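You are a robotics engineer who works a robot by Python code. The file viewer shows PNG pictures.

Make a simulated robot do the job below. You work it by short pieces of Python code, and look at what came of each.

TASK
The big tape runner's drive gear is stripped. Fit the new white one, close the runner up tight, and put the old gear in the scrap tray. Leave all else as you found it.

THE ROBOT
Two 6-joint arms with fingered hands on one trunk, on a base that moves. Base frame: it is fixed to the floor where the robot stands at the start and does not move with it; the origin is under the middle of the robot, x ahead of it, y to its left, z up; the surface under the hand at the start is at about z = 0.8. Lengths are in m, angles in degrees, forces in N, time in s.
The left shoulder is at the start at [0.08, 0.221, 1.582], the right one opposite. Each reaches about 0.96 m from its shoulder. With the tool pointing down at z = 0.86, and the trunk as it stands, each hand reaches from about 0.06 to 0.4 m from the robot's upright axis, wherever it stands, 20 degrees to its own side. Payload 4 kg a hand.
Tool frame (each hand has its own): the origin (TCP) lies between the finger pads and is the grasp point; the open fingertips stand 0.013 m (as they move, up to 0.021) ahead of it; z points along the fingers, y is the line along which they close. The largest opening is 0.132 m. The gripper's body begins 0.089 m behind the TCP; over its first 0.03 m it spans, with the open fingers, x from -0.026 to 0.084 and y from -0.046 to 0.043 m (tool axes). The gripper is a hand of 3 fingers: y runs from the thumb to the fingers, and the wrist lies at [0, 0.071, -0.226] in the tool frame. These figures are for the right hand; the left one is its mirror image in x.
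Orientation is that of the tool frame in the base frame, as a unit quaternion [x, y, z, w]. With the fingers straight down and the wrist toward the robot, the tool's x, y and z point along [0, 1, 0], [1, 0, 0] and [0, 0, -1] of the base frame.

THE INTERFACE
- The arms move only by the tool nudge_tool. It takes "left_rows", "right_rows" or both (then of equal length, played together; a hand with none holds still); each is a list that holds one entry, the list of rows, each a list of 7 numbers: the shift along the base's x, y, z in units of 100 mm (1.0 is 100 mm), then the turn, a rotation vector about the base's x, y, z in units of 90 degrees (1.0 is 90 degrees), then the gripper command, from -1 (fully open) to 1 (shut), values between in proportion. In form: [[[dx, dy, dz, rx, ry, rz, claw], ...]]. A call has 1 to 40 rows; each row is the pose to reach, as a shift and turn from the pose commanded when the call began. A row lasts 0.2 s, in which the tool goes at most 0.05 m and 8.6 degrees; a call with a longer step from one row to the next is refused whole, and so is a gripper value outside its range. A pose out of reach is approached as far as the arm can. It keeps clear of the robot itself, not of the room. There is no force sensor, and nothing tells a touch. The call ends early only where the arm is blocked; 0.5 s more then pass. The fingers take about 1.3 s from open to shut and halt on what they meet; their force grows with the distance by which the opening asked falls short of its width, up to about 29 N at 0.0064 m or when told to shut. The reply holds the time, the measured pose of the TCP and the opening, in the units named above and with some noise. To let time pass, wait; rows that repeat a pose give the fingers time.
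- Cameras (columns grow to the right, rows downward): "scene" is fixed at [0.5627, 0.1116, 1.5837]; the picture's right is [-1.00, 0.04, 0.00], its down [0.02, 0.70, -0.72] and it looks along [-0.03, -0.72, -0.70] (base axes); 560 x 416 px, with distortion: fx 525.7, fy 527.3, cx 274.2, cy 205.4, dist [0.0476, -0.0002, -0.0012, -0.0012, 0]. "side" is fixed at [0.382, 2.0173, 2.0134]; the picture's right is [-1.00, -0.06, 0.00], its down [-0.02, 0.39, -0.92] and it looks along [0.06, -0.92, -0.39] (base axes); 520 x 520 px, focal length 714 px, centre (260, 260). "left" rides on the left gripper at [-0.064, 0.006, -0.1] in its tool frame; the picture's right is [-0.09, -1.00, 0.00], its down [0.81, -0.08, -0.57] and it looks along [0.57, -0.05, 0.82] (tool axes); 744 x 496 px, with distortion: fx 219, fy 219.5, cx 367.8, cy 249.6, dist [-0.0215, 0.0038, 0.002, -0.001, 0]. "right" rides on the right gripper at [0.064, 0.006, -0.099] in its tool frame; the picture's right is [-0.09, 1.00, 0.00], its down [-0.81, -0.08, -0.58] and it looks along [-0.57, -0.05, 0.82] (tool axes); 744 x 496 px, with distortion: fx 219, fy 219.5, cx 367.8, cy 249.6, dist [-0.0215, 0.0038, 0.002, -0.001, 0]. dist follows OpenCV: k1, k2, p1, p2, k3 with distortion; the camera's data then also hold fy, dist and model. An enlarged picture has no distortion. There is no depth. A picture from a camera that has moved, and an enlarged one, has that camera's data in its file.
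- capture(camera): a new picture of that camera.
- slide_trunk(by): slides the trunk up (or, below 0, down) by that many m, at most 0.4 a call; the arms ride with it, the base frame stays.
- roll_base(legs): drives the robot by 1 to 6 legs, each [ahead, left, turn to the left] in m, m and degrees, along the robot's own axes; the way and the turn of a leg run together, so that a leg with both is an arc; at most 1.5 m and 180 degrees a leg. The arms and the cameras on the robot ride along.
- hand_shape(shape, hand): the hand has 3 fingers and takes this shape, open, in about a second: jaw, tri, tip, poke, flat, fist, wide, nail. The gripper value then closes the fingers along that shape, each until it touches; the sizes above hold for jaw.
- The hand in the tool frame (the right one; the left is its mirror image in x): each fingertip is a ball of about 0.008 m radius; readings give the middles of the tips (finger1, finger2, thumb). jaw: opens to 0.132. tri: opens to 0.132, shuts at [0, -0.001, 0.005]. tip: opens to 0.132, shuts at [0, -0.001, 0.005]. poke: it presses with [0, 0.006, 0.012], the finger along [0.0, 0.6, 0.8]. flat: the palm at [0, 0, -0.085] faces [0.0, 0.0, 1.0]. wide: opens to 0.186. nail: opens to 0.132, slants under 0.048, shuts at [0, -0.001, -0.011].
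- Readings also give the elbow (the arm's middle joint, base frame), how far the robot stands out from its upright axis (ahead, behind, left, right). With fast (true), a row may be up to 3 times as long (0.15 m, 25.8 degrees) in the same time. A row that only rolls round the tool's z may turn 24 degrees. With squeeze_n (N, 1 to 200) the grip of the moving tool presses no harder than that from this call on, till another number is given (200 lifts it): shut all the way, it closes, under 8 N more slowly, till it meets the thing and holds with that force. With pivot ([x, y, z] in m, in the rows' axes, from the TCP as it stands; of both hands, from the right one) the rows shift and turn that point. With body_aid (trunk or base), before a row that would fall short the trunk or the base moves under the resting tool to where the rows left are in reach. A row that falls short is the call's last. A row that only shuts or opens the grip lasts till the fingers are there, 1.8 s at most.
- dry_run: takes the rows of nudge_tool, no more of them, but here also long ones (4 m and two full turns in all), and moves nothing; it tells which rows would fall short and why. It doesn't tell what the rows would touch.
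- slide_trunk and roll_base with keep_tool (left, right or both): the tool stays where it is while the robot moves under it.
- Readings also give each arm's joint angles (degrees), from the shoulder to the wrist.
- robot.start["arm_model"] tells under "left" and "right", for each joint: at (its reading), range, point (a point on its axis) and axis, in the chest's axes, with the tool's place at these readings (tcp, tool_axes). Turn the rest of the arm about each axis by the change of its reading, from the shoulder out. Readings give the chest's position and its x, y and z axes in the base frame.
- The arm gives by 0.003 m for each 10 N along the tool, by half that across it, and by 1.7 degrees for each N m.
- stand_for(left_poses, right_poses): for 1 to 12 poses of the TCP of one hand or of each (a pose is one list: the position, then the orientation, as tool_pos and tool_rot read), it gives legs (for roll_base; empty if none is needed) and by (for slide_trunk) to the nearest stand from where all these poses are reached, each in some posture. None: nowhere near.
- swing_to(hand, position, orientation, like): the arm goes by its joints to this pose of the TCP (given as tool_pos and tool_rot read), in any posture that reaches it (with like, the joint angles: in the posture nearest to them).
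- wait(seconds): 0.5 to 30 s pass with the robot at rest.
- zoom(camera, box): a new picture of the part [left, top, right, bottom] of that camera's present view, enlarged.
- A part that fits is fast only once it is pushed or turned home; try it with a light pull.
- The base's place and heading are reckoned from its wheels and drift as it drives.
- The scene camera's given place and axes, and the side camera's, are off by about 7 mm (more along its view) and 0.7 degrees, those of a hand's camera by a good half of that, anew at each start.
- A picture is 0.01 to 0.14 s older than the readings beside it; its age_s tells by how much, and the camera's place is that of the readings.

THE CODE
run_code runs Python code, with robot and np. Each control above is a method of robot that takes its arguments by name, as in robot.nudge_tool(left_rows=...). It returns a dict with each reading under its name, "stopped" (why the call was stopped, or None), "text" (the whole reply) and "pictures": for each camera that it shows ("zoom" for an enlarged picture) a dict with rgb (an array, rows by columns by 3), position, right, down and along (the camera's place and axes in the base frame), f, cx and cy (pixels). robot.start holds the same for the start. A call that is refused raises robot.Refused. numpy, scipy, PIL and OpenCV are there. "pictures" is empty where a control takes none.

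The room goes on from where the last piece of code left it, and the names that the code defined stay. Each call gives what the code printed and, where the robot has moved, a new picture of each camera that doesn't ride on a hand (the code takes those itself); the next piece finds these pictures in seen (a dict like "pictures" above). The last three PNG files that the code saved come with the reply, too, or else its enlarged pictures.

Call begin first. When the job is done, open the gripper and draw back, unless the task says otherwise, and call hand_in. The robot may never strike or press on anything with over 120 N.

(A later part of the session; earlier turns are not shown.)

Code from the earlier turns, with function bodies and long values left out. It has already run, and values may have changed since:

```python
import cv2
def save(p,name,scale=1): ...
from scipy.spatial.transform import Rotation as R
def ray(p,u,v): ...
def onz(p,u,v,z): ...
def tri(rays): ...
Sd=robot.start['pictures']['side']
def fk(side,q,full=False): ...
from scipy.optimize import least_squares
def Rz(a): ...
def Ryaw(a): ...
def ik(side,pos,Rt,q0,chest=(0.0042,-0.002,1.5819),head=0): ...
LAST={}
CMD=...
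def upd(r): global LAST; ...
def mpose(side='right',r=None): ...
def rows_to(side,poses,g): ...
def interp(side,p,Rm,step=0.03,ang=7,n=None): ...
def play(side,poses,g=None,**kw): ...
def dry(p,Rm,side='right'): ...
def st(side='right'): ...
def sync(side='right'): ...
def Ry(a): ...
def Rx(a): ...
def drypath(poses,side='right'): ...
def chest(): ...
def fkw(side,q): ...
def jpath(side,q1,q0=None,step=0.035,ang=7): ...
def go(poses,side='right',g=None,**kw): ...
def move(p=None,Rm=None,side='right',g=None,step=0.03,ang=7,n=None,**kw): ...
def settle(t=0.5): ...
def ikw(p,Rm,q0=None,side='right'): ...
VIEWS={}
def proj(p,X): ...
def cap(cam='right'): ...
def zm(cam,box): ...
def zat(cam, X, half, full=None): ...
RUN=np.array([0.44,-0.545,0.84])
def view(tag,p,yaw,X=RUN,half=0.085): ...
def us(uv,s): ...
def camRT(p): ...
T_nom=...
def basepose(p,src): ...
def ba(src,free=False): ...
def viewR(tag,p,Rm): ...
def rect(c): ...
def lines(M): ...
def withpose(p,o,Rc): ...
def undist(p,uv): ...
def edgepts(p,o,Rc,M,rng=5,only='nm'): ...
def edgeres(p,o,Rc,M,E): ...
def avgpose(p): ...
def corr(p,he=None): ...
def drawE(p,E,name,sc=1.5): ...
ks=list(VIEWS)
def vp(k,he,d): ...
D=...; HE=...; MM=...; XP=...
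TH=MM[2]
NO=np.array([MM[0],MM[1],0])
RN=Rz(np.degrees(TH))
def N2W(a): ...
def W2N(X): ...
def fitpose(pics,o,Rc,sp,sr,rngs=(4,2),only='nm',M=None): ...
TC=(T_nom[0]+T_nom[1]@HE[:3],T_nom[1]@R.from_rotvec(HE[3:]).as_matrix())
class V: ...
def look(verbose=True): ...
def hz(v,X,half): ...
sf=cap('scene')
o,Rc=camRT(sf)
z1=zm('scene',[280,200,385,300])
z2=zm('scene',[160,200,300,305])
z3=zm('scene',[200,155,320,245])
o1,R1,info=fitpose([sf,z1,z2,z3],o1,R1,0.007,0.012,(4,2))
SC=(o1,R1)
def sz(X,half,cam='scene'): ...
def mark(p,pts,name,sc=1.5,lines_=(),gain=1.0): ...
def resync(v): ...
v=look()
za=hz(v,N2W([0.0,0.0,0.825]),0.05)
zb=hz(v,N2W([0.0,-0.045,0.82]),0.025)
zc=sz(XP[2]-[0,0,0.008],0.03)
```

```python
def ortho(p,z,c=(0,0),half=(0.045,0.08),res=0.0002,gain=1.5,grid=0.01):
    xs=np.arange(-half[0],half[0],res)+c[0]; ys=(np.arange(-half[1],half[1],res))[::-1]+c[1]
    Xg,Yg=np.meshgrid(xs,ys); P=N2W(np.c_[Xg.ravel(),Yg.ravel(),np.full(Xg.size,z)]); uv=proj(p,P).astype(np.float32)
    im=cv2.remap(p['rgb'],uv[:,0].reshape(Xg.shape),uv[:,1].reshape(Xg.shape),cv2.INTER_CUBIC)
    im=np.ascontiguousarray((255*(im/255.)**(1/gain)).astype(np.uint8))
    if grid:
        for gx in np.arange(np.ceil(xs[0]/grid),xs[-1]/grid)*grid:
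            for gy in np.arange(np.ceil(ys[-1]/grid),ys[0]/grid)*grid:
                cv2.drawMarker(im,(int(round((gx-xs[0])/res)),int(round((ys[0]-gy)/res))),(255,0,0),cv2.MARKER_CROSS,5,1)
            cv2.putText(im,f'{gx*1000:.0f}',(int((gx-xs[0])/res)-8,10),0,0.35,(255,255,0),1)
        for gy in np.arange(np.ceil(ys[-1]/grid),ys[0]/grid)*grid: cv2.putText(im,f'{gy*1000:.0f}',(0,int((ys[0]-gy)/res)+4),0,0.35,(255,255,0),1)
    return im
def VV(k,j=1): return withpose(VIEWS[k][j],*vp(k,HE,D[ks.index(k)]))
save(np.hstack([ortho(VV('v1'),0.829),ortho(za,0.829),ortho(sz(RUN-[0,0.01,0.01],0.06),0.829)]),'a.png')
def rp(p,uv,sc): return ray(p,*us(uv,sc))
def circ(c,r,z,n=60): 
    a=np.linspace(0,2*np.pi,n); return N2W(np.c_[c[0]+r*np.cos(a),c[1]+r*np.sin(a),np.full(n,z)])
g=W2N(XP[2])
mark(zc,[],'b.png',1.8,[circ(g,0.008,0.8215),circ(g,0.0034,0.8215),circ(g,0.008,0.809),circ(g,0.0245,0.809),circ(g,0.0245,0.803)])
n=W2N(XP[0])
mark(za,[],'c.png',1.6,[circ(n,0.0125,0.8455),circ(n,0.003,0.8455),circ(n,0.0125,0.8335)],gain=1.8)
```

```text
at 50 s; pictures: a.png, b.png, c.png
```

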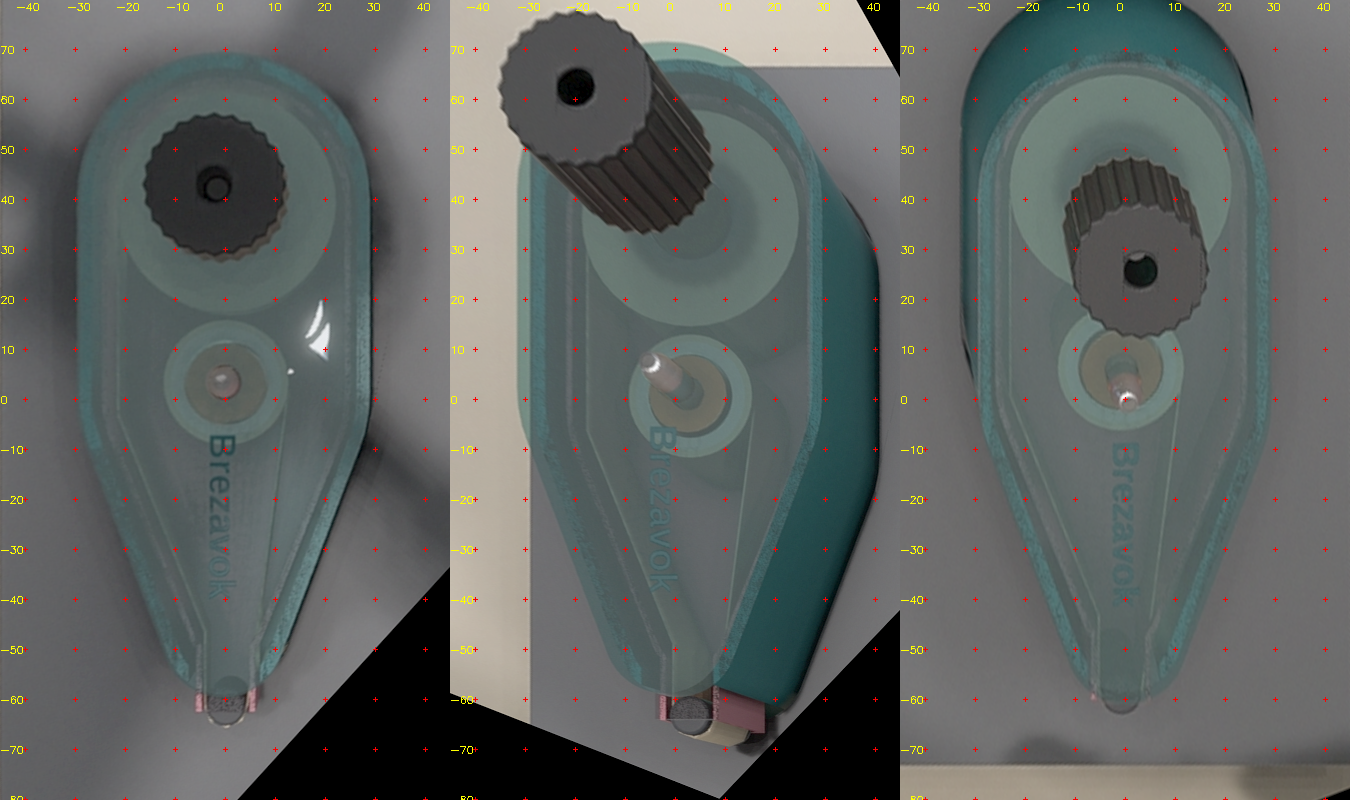

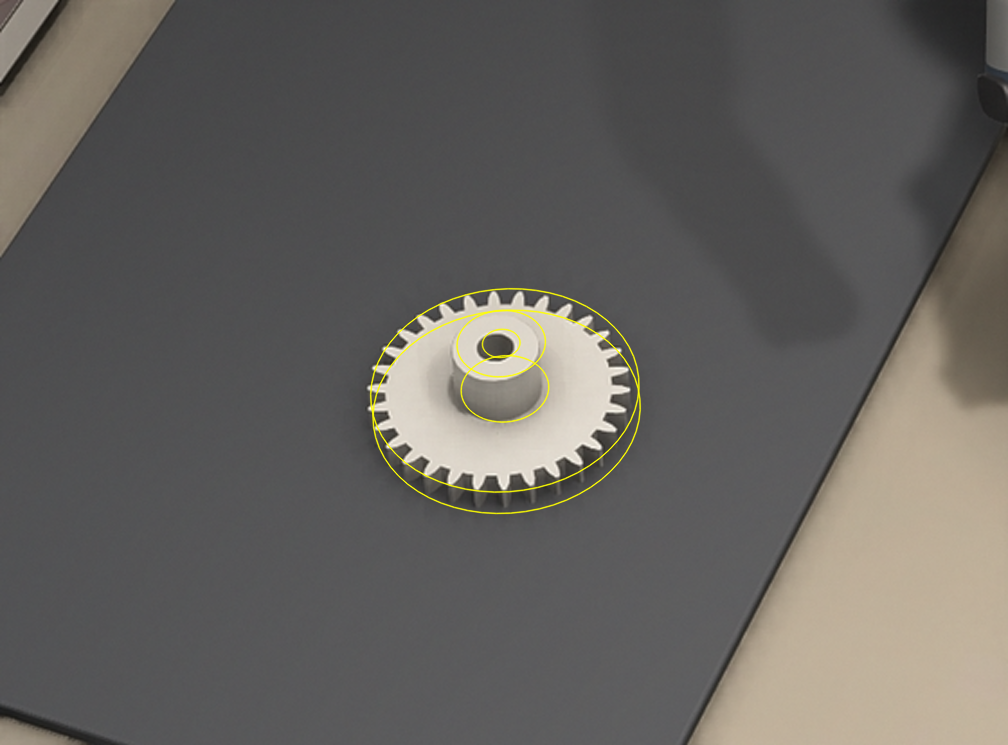

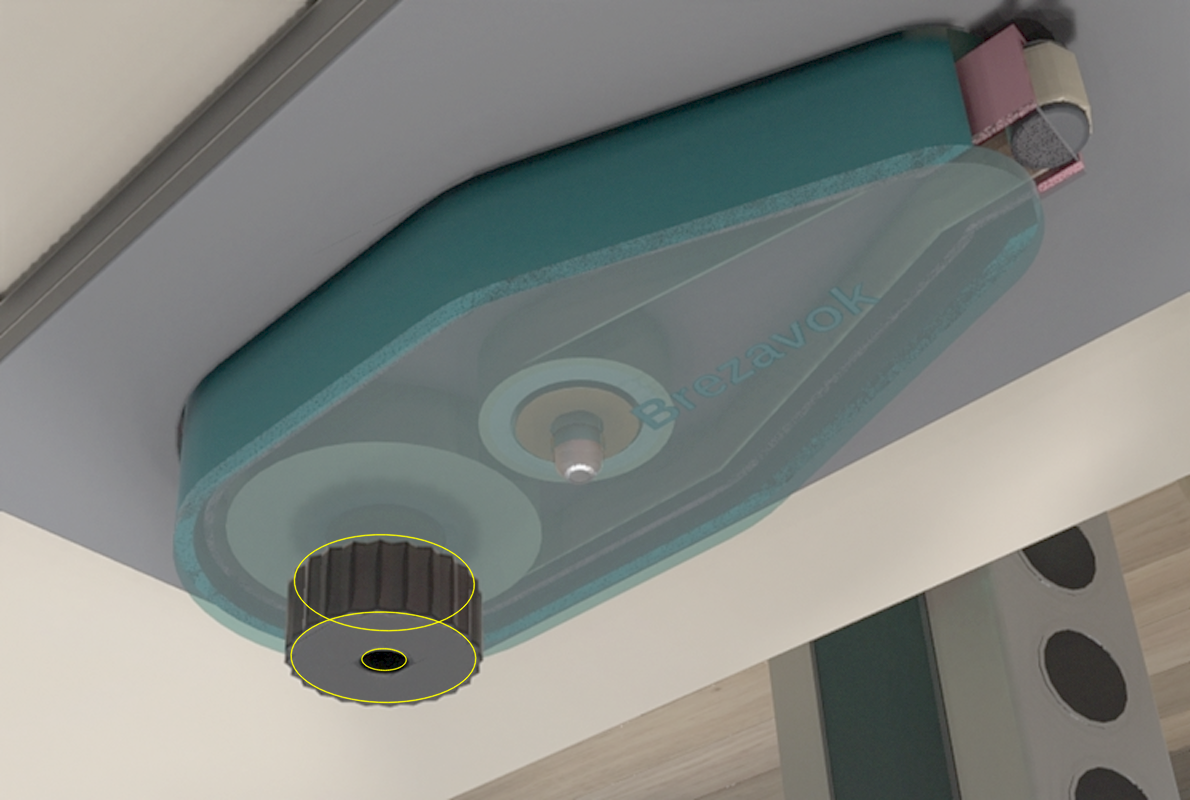

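```python
move(N2W([0.0,0.03,0.91]),Ryaw(-180)); settle(); v=look(); resync(v)
def grip(g,n=1,**kw):
    c=CMD['right']; return play('right',[(c['p'],c['R'])]*n,g,**kw)
def tips(): print('w',LAST['right_grip_width'],(np.array(LAST['right_fingertips'])*1000).round(1).tolist())
ims=[]
for shp in ['tri','tip','jaw']:
    upd(robot.hand_shape(shape=shp,hand='right')); CMD['right']['g']=-1; print(shp); tips()
    for g in [0,0.4,0.6,0.8,1.0]:
        grip(g); print(g,end=' '); tips()
        if g==0.6: ims.append(zm('right',[290,160,450,330])['rgb'][:,130:620])
    grip(-1)
save(np.hstack(ims),'a.png')
```

```text
tool(N) mm [2.4000e-01 3.0140e+01 9.1028e+02] true-cmd(N) [0.24 0.14 0.28] rot [-0.11  0.36  0.27] {'d': array([ 0.5 , -0.23, -0.1 ]), 'dr': array([-0.03, -0.04, -0.04]), 'sd': array([0.14, 0.19, 0.11]), 'n': 232, 'med': np.float64(0.05)}
tri
w 0.1321 [[11.8, 74.0, 5.8], [-11.6, 74.9, 5.1], [0.6, -74.8, 3.8]]
0 w 0.0649 [[11.5, 39.7, 5.4], [-12.0, 40.3, 5.5], [-0.5, -41.5, 4.1]]
0.4 w 0.0398 [[11.3, 26.8, 4.7], [-11.6, 26.7, 4.7], [-0.2, -27.8, 4.4]]
0.6 w 0.0243 [[12.2, 18.8, 5.5], [-11.1, 19.2, 4.4], [0.1, -17.9, 3.5]]
0.8 w 0.0118 [[12.3, 13.4, 4.8], [-11.6, 13.8, 4.5], [-0.6, -14.8, 3.7]]
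1.0 w 0.0 [[11.3, 3.4, 3.6], [-11.6, 3.1, 4.5], [0.3, -1.8, 2.4]]
tip
w 0.1311 [[12.4, 74.0, 5.6], [-12.7, 73.2, 5.7], [0.5, -74.7, 4.0]]
0 w 0.0655 [[11.9, 40.7, 5.0], [-12.1, 41.3, 5.2], [0.1, -41.2, 4.1]]
0.4 w 0.0372 [[12.5, 27.2, 4.7], [-11.3, 27.2, 5.1], [0.8, -27.4, 3.7]]
0.6 w 0.0265 [[11.9, 22.0, 4.8], [-12.0, 21.1, 5.2], [0.5, -22.3, 4.6]]
0.8 w 0.012 [[12.6, 13.5, 5.0], [-12.2, 12.5, 4.8], [0.2, -13.3, 2.8]]
1.0 w 0.0002 [[12.1, 0.7, 3.4], [-12.8, 0.0, 2.9], [-0.3, -0.5, -0.4]]
jaw
w 0.1317 [[11.2, 74.4, 5.6], [-12.0, 74.1, 4.9], [-0.7, -74.8, 4.6]]
0 w 0.0656 [[12.3, 39.4, 6.0], [-12.0, 41.4, 5.1], [0.5, -42.3, 4.2]]
0.4 w 0.0388 [[12.6, 26.3, 4.9], [-12.0, 26.9, 5.4], [-0.3, -28.4, 4.1]]
0.6 w 0.0263 [[12.3, 19.5, 4.7], [-12.0, 20.2, 4.8], [0.1, -21.0, 3.9]]
0.8 w 0.0131 [[11.5, 14.1, 5.1], [-11.7, 13.4, 5.2], [0.0, -14.2, 3.6]]
1.0 w 0.0 [[11.9, 2.2, 3.6], [-11.6, 3.5, 2.7], [-0.9, -0.9, 0.8]]
at 78 s; pictures: scene, side, a.png
```

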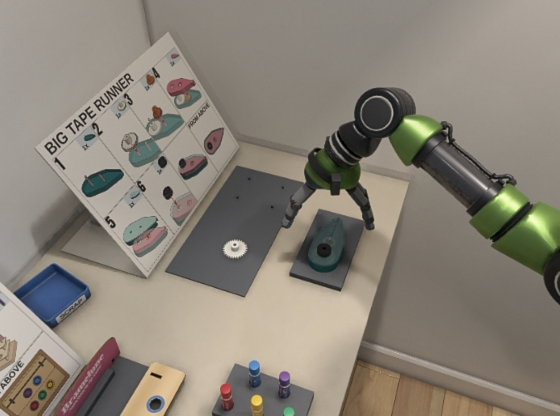

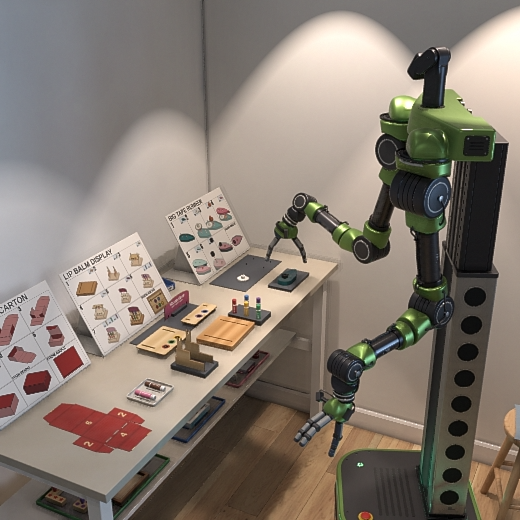

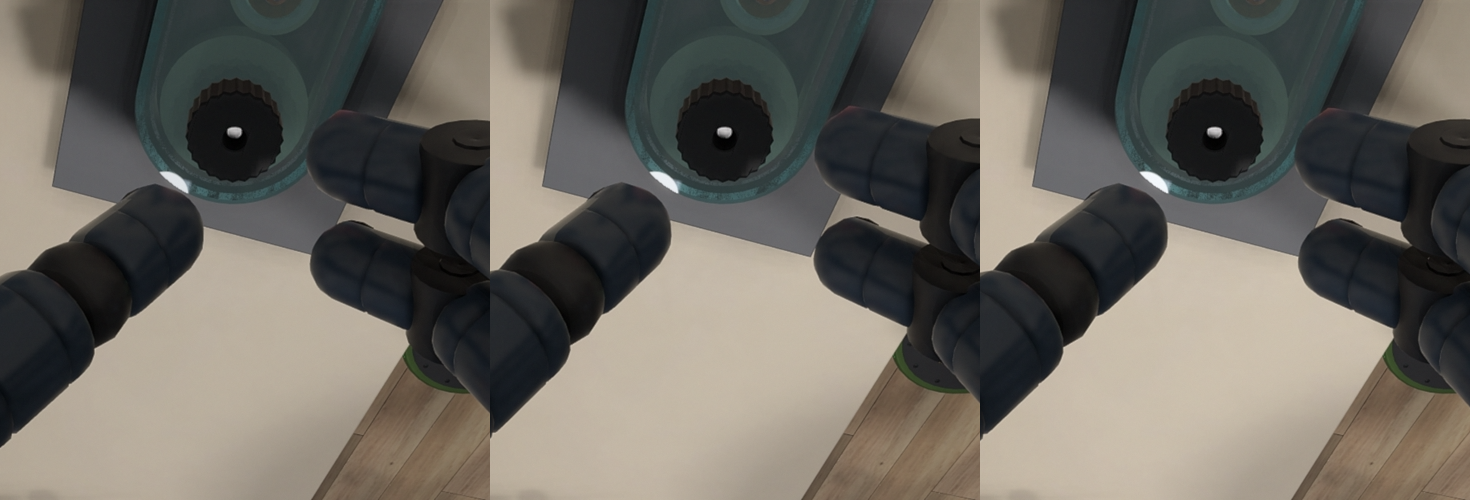

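```python
P1=np.array([-0.00018,0.03997]); P2=np.array([-0.0003,0.0037])
def atp(c,z,yaw,off=(0,0.00135,0)):
    Rm=Ryaw(yaw); return N2W([c[0],c[1],z])-Rm@np.array([off[0],off[1],0]),Rm
def arc(c,z0,z1,y0,y1,off=(0,0.00135,0),da=7):
    n=max(1,int(np.ceil(abs(y1-y0)/da))); return [atp(c,z0+(z1-z0)*k/n,y0+(y1-y0)*k/n,off) for k in range(1,n+1)]
grip(0.3)
move(*atp(P1,0.868,-208)); settle(); v=look(); resync(v); move(*atp(P1,0.868,-208)); settle(); v=look()
ys=[-208,-186,-164,-142,-120,-104]
for a,b in list(zip(ys,ys[1:]))+list(zip(ys[::-1],ys[::-1][1:])):
    go(arc(P1,0.868,0.868,a,b)); settle(); print(b,end=' '); v=look()
st()
```

```text
tool(N) mm [  1.57  39.35 867.62] true-cmd(N) [ 0.4  -0.51 -0.38] rot [ 0.1  -0.09  0.06] {'d': array([-0.74,  0.03, -0.08]), 'dr': array([0.01, 0.06, 0.03]), 'sd': array([0.1 , 0.21, 0.11]), 'n': 239, 'med': np.float64(0.04)}
tool(N) mm [  1.41  40.02 867.57] true-cmd(N) [ 0.25  0.16 -0.43] rot [ 0.08 -0.07 -0.18] {'d': array([-0.05,  0.14,  0.18]), 'dr': array([-0.03,  0.06,  0.16]), 'sd': array([0.11, 0.22, 0.13]), 'n': 223, 'med': np.float64(0.1)}
-186 tool(N) mm [  1.18  41.29 867.96] true-cmd(N) [ 0.07  0.92 -0.04] rot [-0.18 -0.24 -0.19] {'d': array([-0.52, -0.3 , -0.61]), 'dr': array([ 0.  ,  0.02, -0.05]), 'sd': array([0.1 , 0.22, 0.11]), 'n': 201, 'med': np.float64(0.06)}
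-164 tool(N) mm [  1.02  41.2  868.11] true-cmd(N) [0.16 0.38 0.11] rot [-0.26 -0.17 -0.37] {'d': array([ 0.16, -0.9 , -0.28]), 'dr': array([-0.03,  0.02, -0.05]), 'sd': array([0.16, 0.17, 0.07]), 'n': 185, 'med': np.float64(0.05)}
-142 tool(N) mm [  0.92  40.4  868.21] true-cmd(N) [ 0.45 -0.75  0.21] rot [ 0.06 -0.16 -0.22] {'d': array([ 0.23, -0.64, -0.33]), 'dr': array([-0.02, -0.01, -0.03]), 'sd': array([0.17, 0.18, 0.06]), 'n': 169, 'med': np.float64(0.05)}
-120 tool(N) mm [  1.14  41.64 869.16] true-cmd(N) [1.16 0.33 1.16] rot [ 0.07 -0.14 -0.34] {'d': array([-0.18, -0.01, -0.37]), 'dr': array([ 0.02,  0.01, -0.05]), 'sd': array([0.18, 0.18, 0.08]), 'n': 130, 'med': np.float64(0.07)}
-104 tool(N) mm [3.0000e-01 4.1090e+01 8.6839e+02] true-cmd(N) [ 0.7  -0.21  0.39] rot [ 0.21 -0.04 -0.34] {'d': array([-0.01,  0.16, -0.59]), 'dr': array([ 0.01, -0.01,  0.03]), 'sd': array([0.18, 0.2 , 0.13]), 'n': 107, 'med': np.float64(0.08)}
-120 tool(N) mm [1.1000e-01 4.1140e+01 8.6858e+02] true-cmd(N) [ 0.13 -0.17  0.58] rot [ 0.3  -0.25 -0.26] {'d': array([-0.14, -0.32,  0.09]), 'dr': array([-0.  ,  0.02, -0.01]), 'sd': array([0.18, 0.18, 0.08]), 'n': 128, 'med': np.float64(0.05)}
-142 tool(N) mm [8.6000e-01 4.0760e+01 8.6756e+02] true-cmd(N) [ 0.39 -0.39 -0.44] rot [ 0.2  -0.29 -0.49] {'d': array([-0.59,  0.46, -0.68]), 'dr': array([ 0.02,  0.01, -0.02]), 'sd': array([0.17, 0.18, 0.06]), 'n': 170, 'med': np.float64(0.04)}
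-164 tool(N) mm [  1.38  41.31 868.19] true-cmd(N) [0.51 0.49 0.19] rot [-0.18 -0.16 -0.29] {'d': array([-0.42,  0.34, -0.54]), 'dr': array([-0.  ,  0.05,  0.  ]), 'sd': array([0.16, 0.17, 0.07]), 'n': 185, 'med': np.float64(0.04)}
-186 tool(N) mm [  1.79  40.58 868.14] true-cmd(N) [0.68 0.21 0.14] rot [-0.04 -0.02 -0.18] {'d': array([-0.88,  0.1 , -0.36]), 'dr': array([0.02, 0.05, 0.  ]), 'sd': array([0.1 , 0.22, 0.11]), 'n': 208, 'med': np.float64(0.05)}
-208 tool(N) mm [  1.54  39.48 868.79] true-cmd(N) [ 0.37 -0.37  0.79] rot [ 0.07 -0.02 -0.13] {'d': array([ 0.23,  0.  , -1.1 ]), 'dr': array([ 0.  ,  0.02, -0.01]), 'sd': array([0.1 , 0.22, 0.12]), 'n': 225, 'med': np.float64(0.05)}
right meas [ 0.4499 -0.5276  0.8692] err mm [-0.6 -0.9  1.2] rot err [ 0.    0.   -0.15] w 0.0456 q [41.6, 4.6, 0.0, 97.3, 9.7, -63.0, 165.2] chest [0.0008, 0.0002, 1.4323] t 99.1
at 99 s; pictures: scene, side
```

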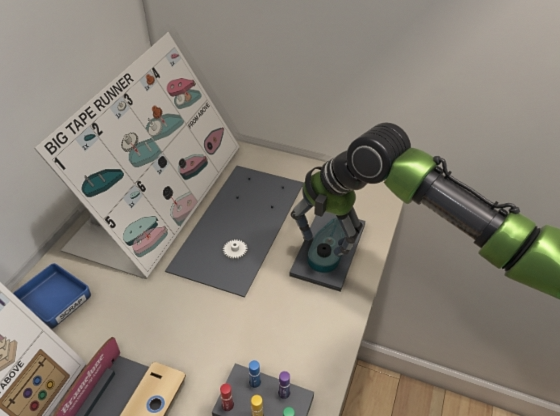

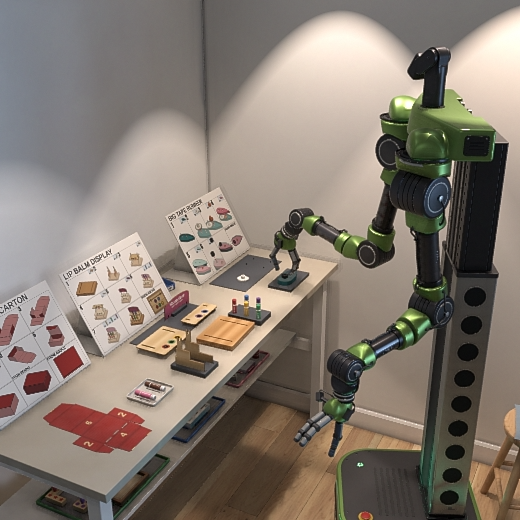

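```python
REF={}
REF['h_nut']=hz(v,N2W([*P1,0.84]),0.025); REF['h_all']=hz(v,N2W([0,0.01,0.83]),0.06); REF['s_nut']=sz(N2W([*P1,0.838]),0.02); REF['v']=v
def servo(p,Rm,tol=0.0003,it=3,verbose=True,**kw):
    move(p,Rm,**kw); settle(); v=look(False)
    for i in range(it):
        if np.linalg.norm(v.tp-p)<tol and np.degrees(R.from_matrix(v.tR@Rm.T).magnitude())<0.4: break
        resync(v); move(p,Rm); settle(); v=look(False)
    if verbose: print('servo err mm',((v.tp-p)@RN*1000).round(2),'rot',np.degrees(R.from_matrix(v.tR@Rm.T).as_rotvec()@RN).round(2),'it',i,v.info['n'],v.info['sd'])
    return v
v=servo(*atp(P1,0.846,-208),step=0.008)
a=hz(v,N2W([*P1,0.84]),0.03)
grip(1.0,squeeze_n=20); settle(); tips(); v=look()
b=hz(v,N2W([*P1,0.84]),0.03); mark(a,[XP[0]],'a.png',1.3,gain=1.8); mark(b,[XP[0]],'b.png',1.3,gain=1.8); mark(sz(N2W([*P1,0.84]),0.03),[XP[0]],'c.png',1.6,gain=1.5)
```

```text
servo err mm [ 0.69  0.12 -0.64] rot [ 0.02 -0.02 -0.13] it 2 229 [0.08 0.2  0.1 ]
w 0.0149 [[12.2, -1.9, -0.8], [-11.7, 27.5, 4.8], [-0.2, -2.6, -0.7]]
tool(N) mm [  4.91  38.62 849.07] true-cmd(N) [ 3.75 -1.24  3.07] rot [-0.08 -0.41 -0.14] {'d': array([-0.07,  0.46, -0.58]), 'dr': array([0.02, 0.08, 0.02]), 'sd': array([0.09, 0.22, 0.09]), 'n': 235, 'med': np.float64(0.06)}
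at 107 s; pictures: scene, side, a.png, b.png, c.png
```

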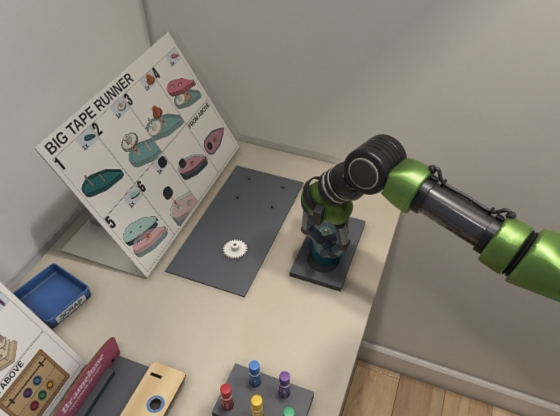

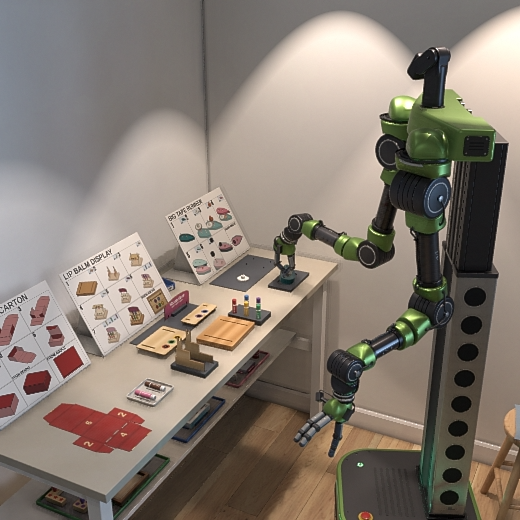

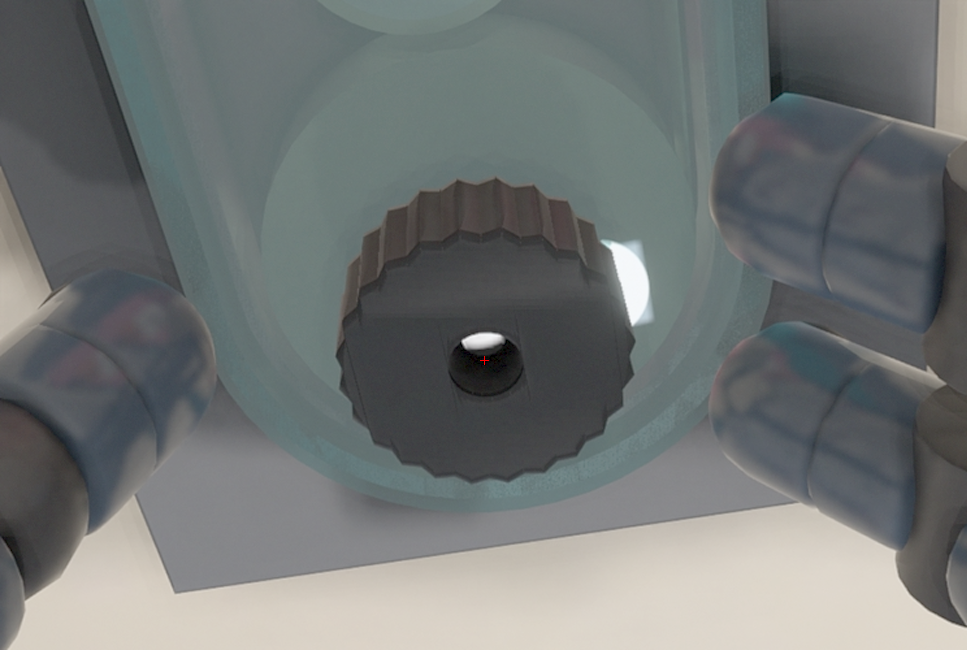

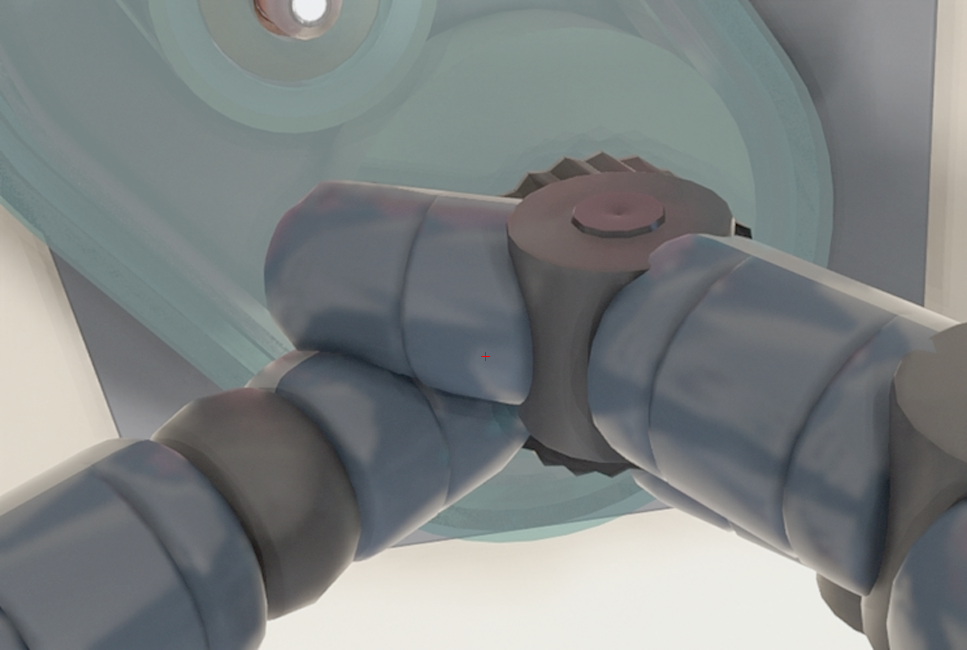

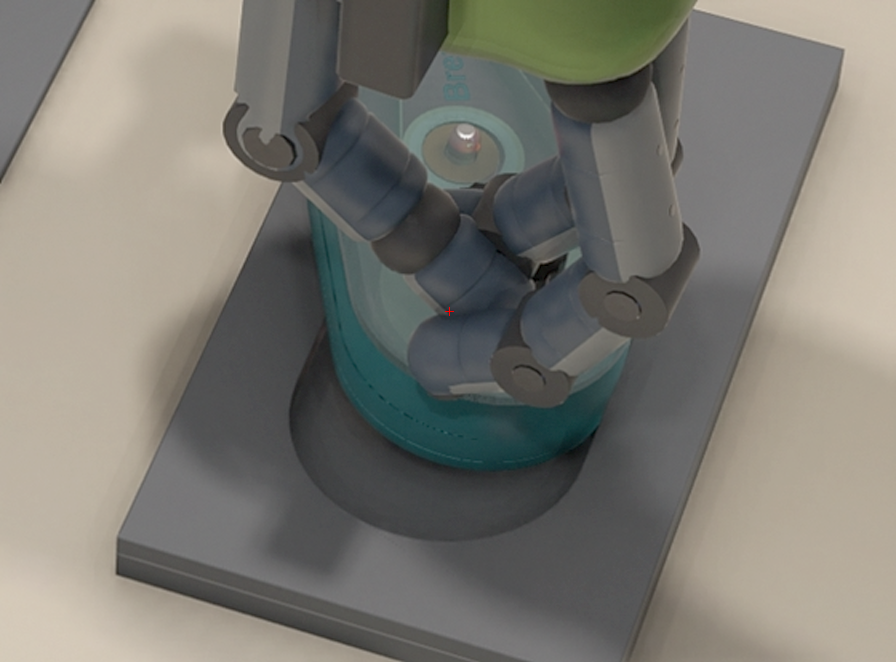

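```python
print(LAST['text'])
save(v.f,'a.png',1.6)
mark(sz(N2W([0,0,0.83]),0.075),[],'b.png',1.8,gain=1.3)
save(zm('side',[255,245,325,300]),'c.png',1.8)
```

```text
clock: 105.7
left_tool_pos: [0.3343, 0.4391, 0.7793]
left_tool_rot: [0.399, 0.852, 0.308, 0.144]
left_grip_width: 0.132
left_shape: jaw
left_fingertips: [[-0.0121, 0.073, 0.005], [0.012, 0.0747, 0.0054], [-0.0006, -0.0745, 0.0037]]
left_joint angles: [41.3, -20.2, 0.0, 105.0, 0.1, -84.9, -1.5]
left_elbow: [0.0103, 0.1586, 1.0696]
right_tool_pos: [0.4524, -0.5302, 0.8495]
right_tool_rot: [-0.514, 0.858, -0.004, 0.002]
right_grip_width: 0.0149
right_shape: jaw
right_fingertips: [[0.0122, -0.0019, -0.0008], [-0.0117, 0.0275, 0.0048], [-0.0002, -0.0026, -0.0007]]
right_joint angles: [41.6, 4.6, 0.0, 94.1, 10.1, -59.2, 164.5]
right_elbow: [0.131, -0.2681, 1.0638]
trunk travel left (down, up): [-0.684, 0.156]
robot x, y, heading: [-0.0006, -0.0012, 0.0]
stands out: [0.506, 0.29, 0.5, 0.609]
chest position: [0.0027, 0.0003, 1.4328]
chest axes: [[1.0, 0.0002, -0.0015], [-0.0002, 1.0, 0.0006], [0.0015, -0.0006, 1.0]]
at 107 s; pictures: a.png, b.png, c.png
```

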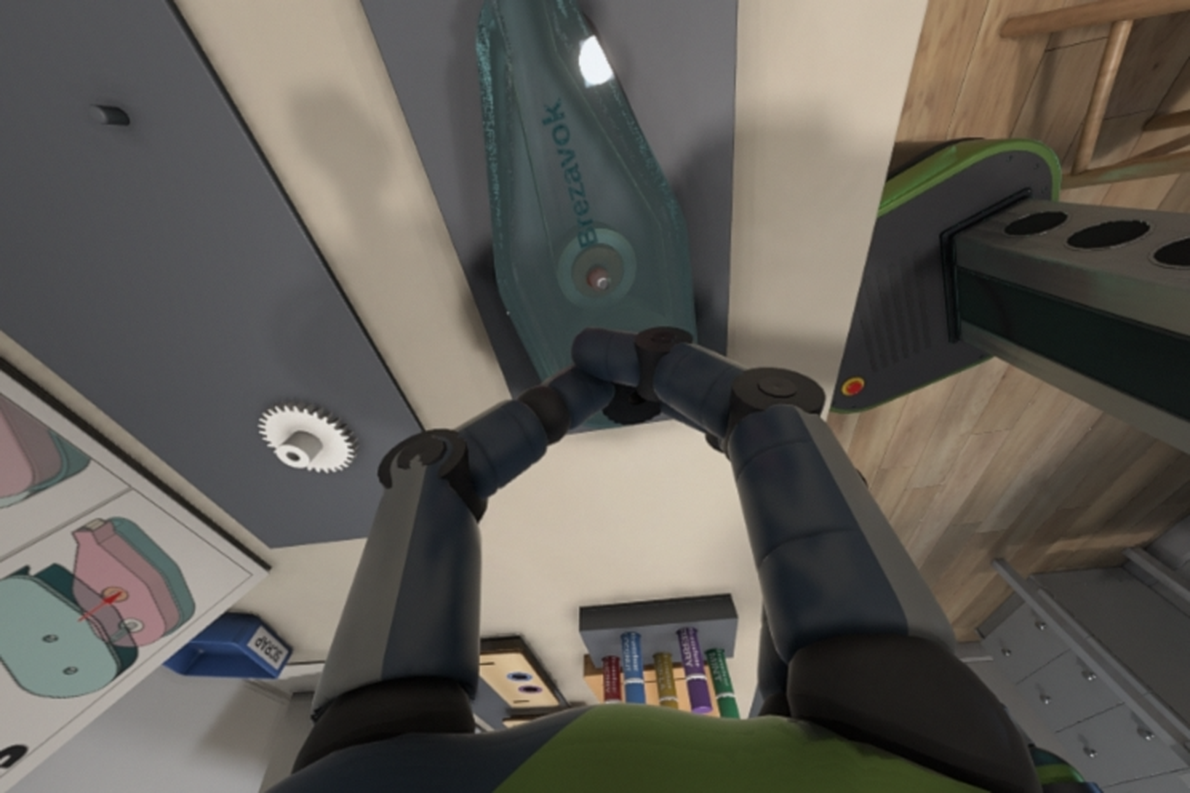

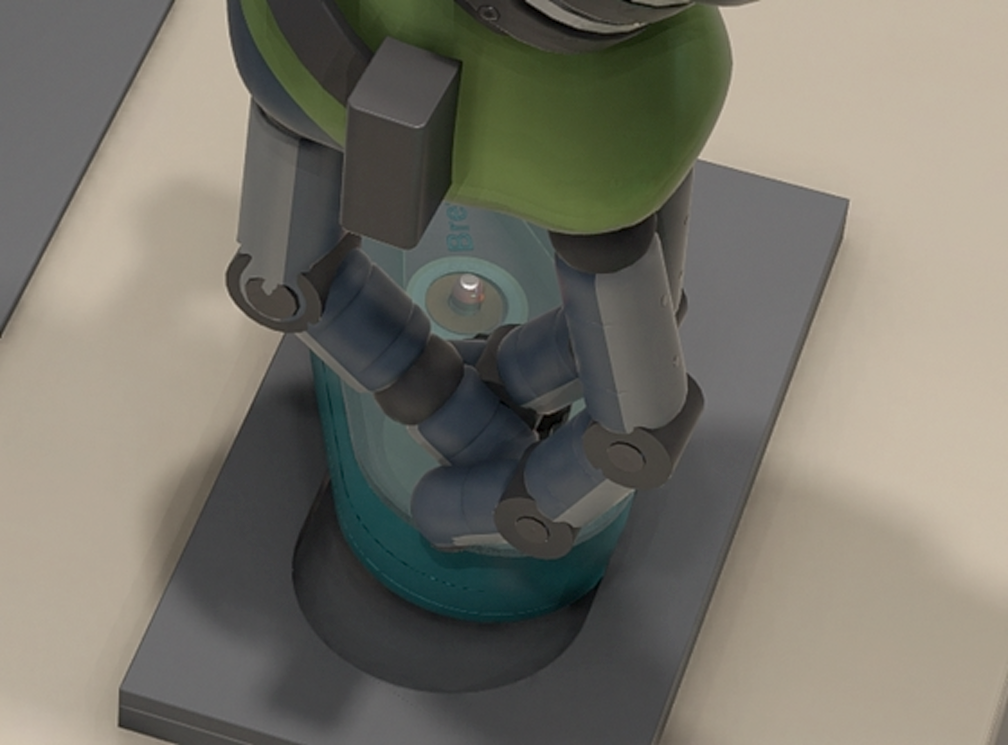

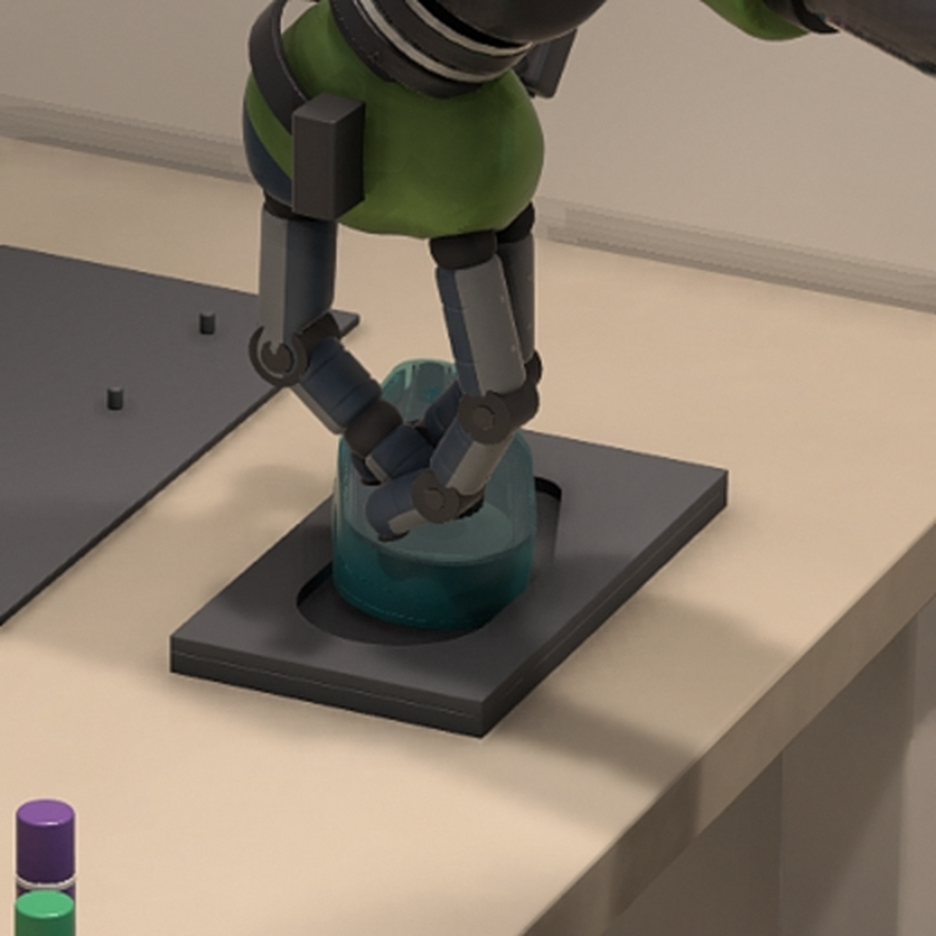

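```python
settle(1.0); tips(); v=look(); st()
mark(hz(v,N2W([0,0.02,0.84]),0.055),[],'a.png',1.5,gain=1.6)
mark(sz(N2W([0,0.03,0.84]),0.04),[],'b.png',1.8,gain=1.5)
save(zm('side',[262,255,312,305]),'c.png',1.8)
```

```text
w 0.0 [[12.2, -11.8, -3.4], [-11.8, 5.0, 0.4], [-0.4, 10.2, -5.7]]
tool(N) mm [  1.56  40.81 848.44] true-cmd(N) [0.4  0.96 2.44] rot [-0.35 -0.13  0.37] {'d': array([ 0.09, -0.14, -0.74]), 'dr': array([-0.  ,  0.03, -0.  ]), 'sd': array([0.14, 0.3 , 0.11]), 'n': 199, 'med': np.float64(0.05)}
right meas [ 0.4506 -0.5264  0.8499] err mm [0.1 0.3 3.9] rot err [-0.41  0.02  0.36] w 0.0 q [41.4, 4.3, 0.0, 94.2, 10.0, -59.4, 164.1] chest [0.0011, 0.0004, 1.4316] t 107.8
at 108 s; pictures: scene, side, a.png, b.png, c.png
```

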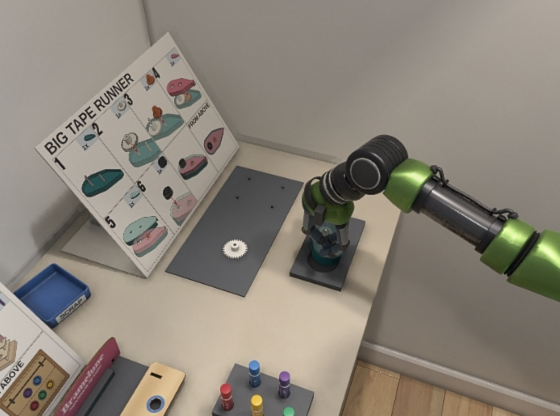

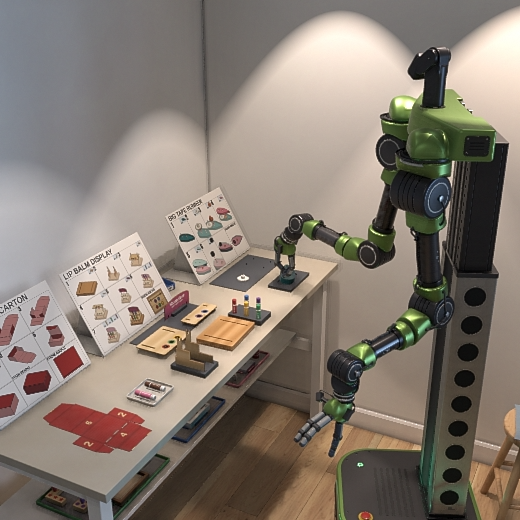

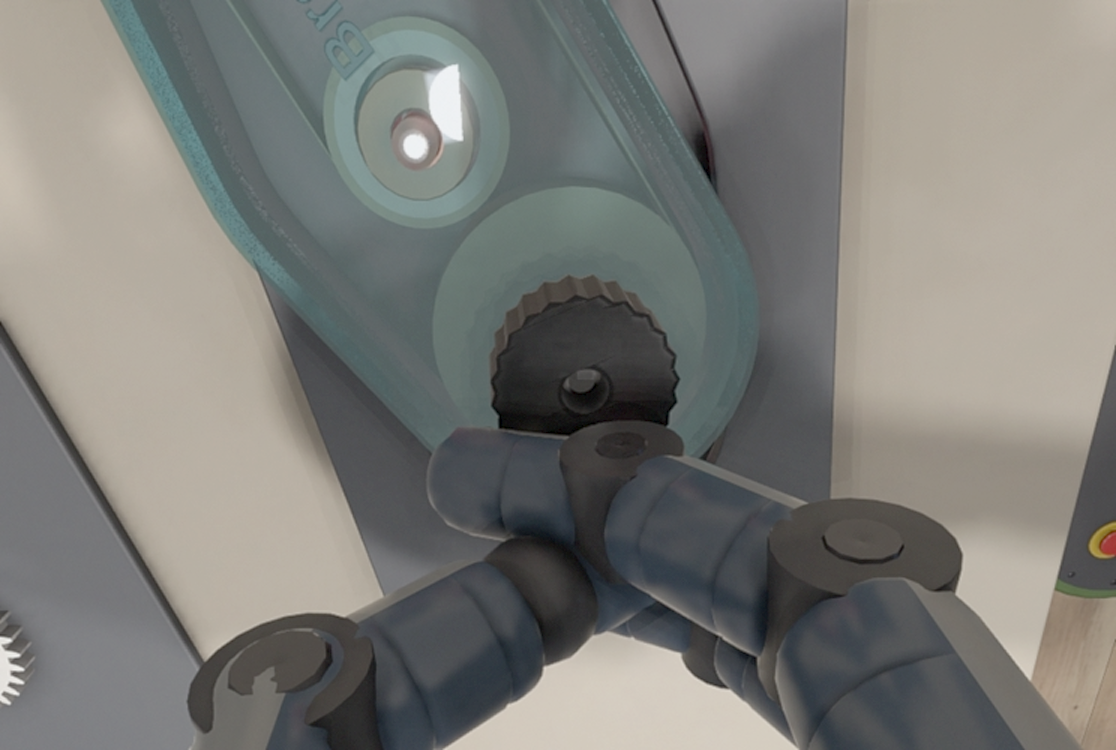

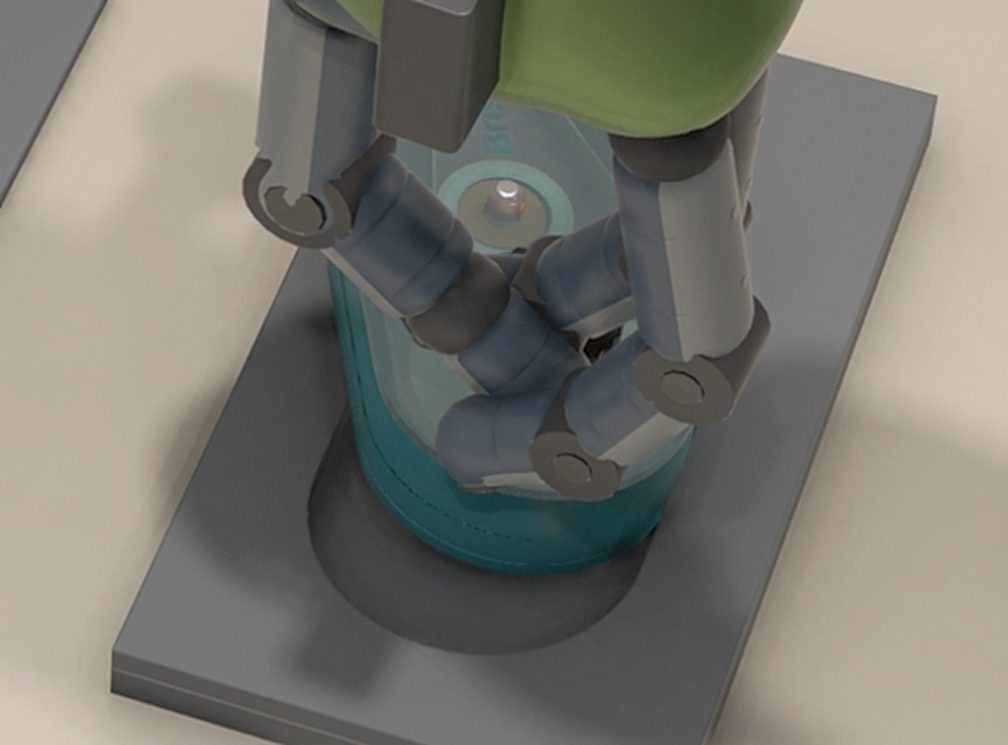

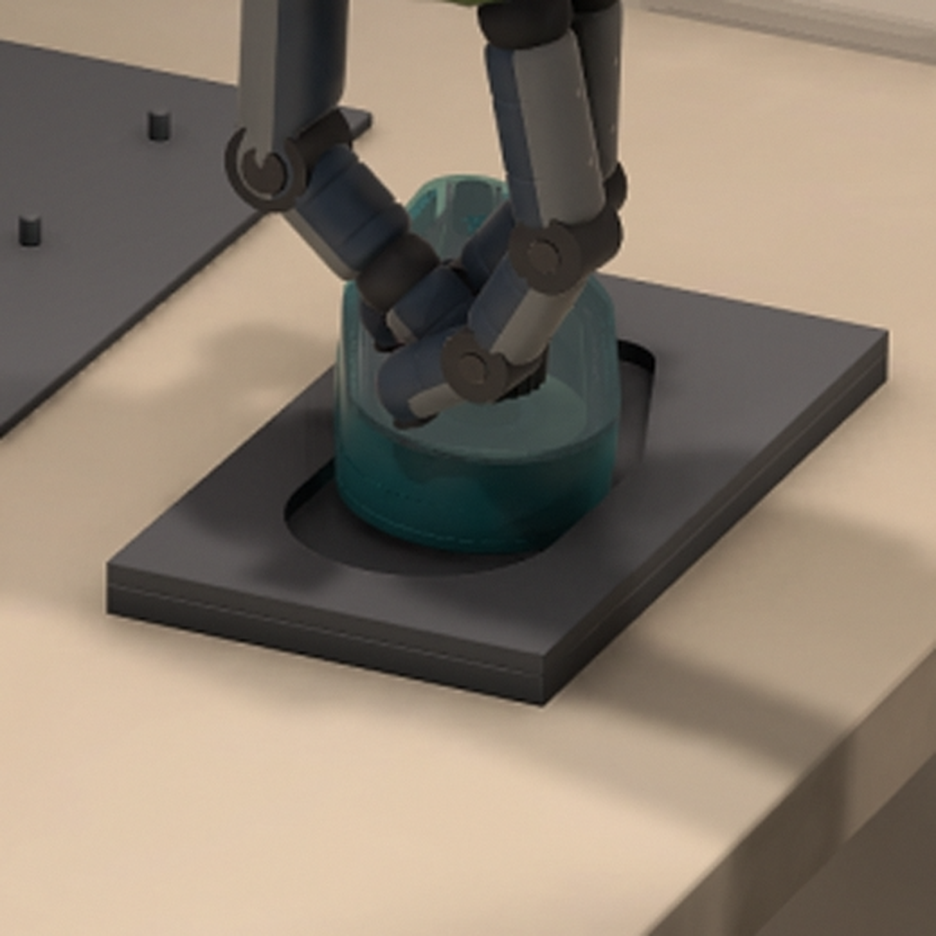

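```python
c=CMD['right']
move(c['p']+[0,0,0.022],step=0.002); settle(); tips()
mark(sz(N2W([0,0.01,0.84]),0.06),[],'a.png',1.5,gain=1.4)
v=look(); mark(hz(v,N2W([0,0.01,0.84]),0.06),[],'b.png',1.4,gain=1.5)
save(zm('side',[255,250,320,305]),'c.png',1.5)
```

```text
w 0.0 [[12.4, -11.3, -2.0], [-12.4, 4.0, 0.1], [-0.4, 10.2, -5.7]]
tool(N) mm [7.2000e-01 3.8170e+01 8.6787e+02] true-cmd(N) [-0.45 -1.69 -0.13] rot [-0.25  0.03  0.3 ] {'d': array([0.23, 0.42, 0.11]), 'dr': array([ 0.03, -0.01,  0.01]), 'sd': array([0.14, 0.3 , 0.12]), 'n': 226, 'med': np.float64(0.05)}
at 111 s; pictures: scene, side, a.png, b.png, c.png
```

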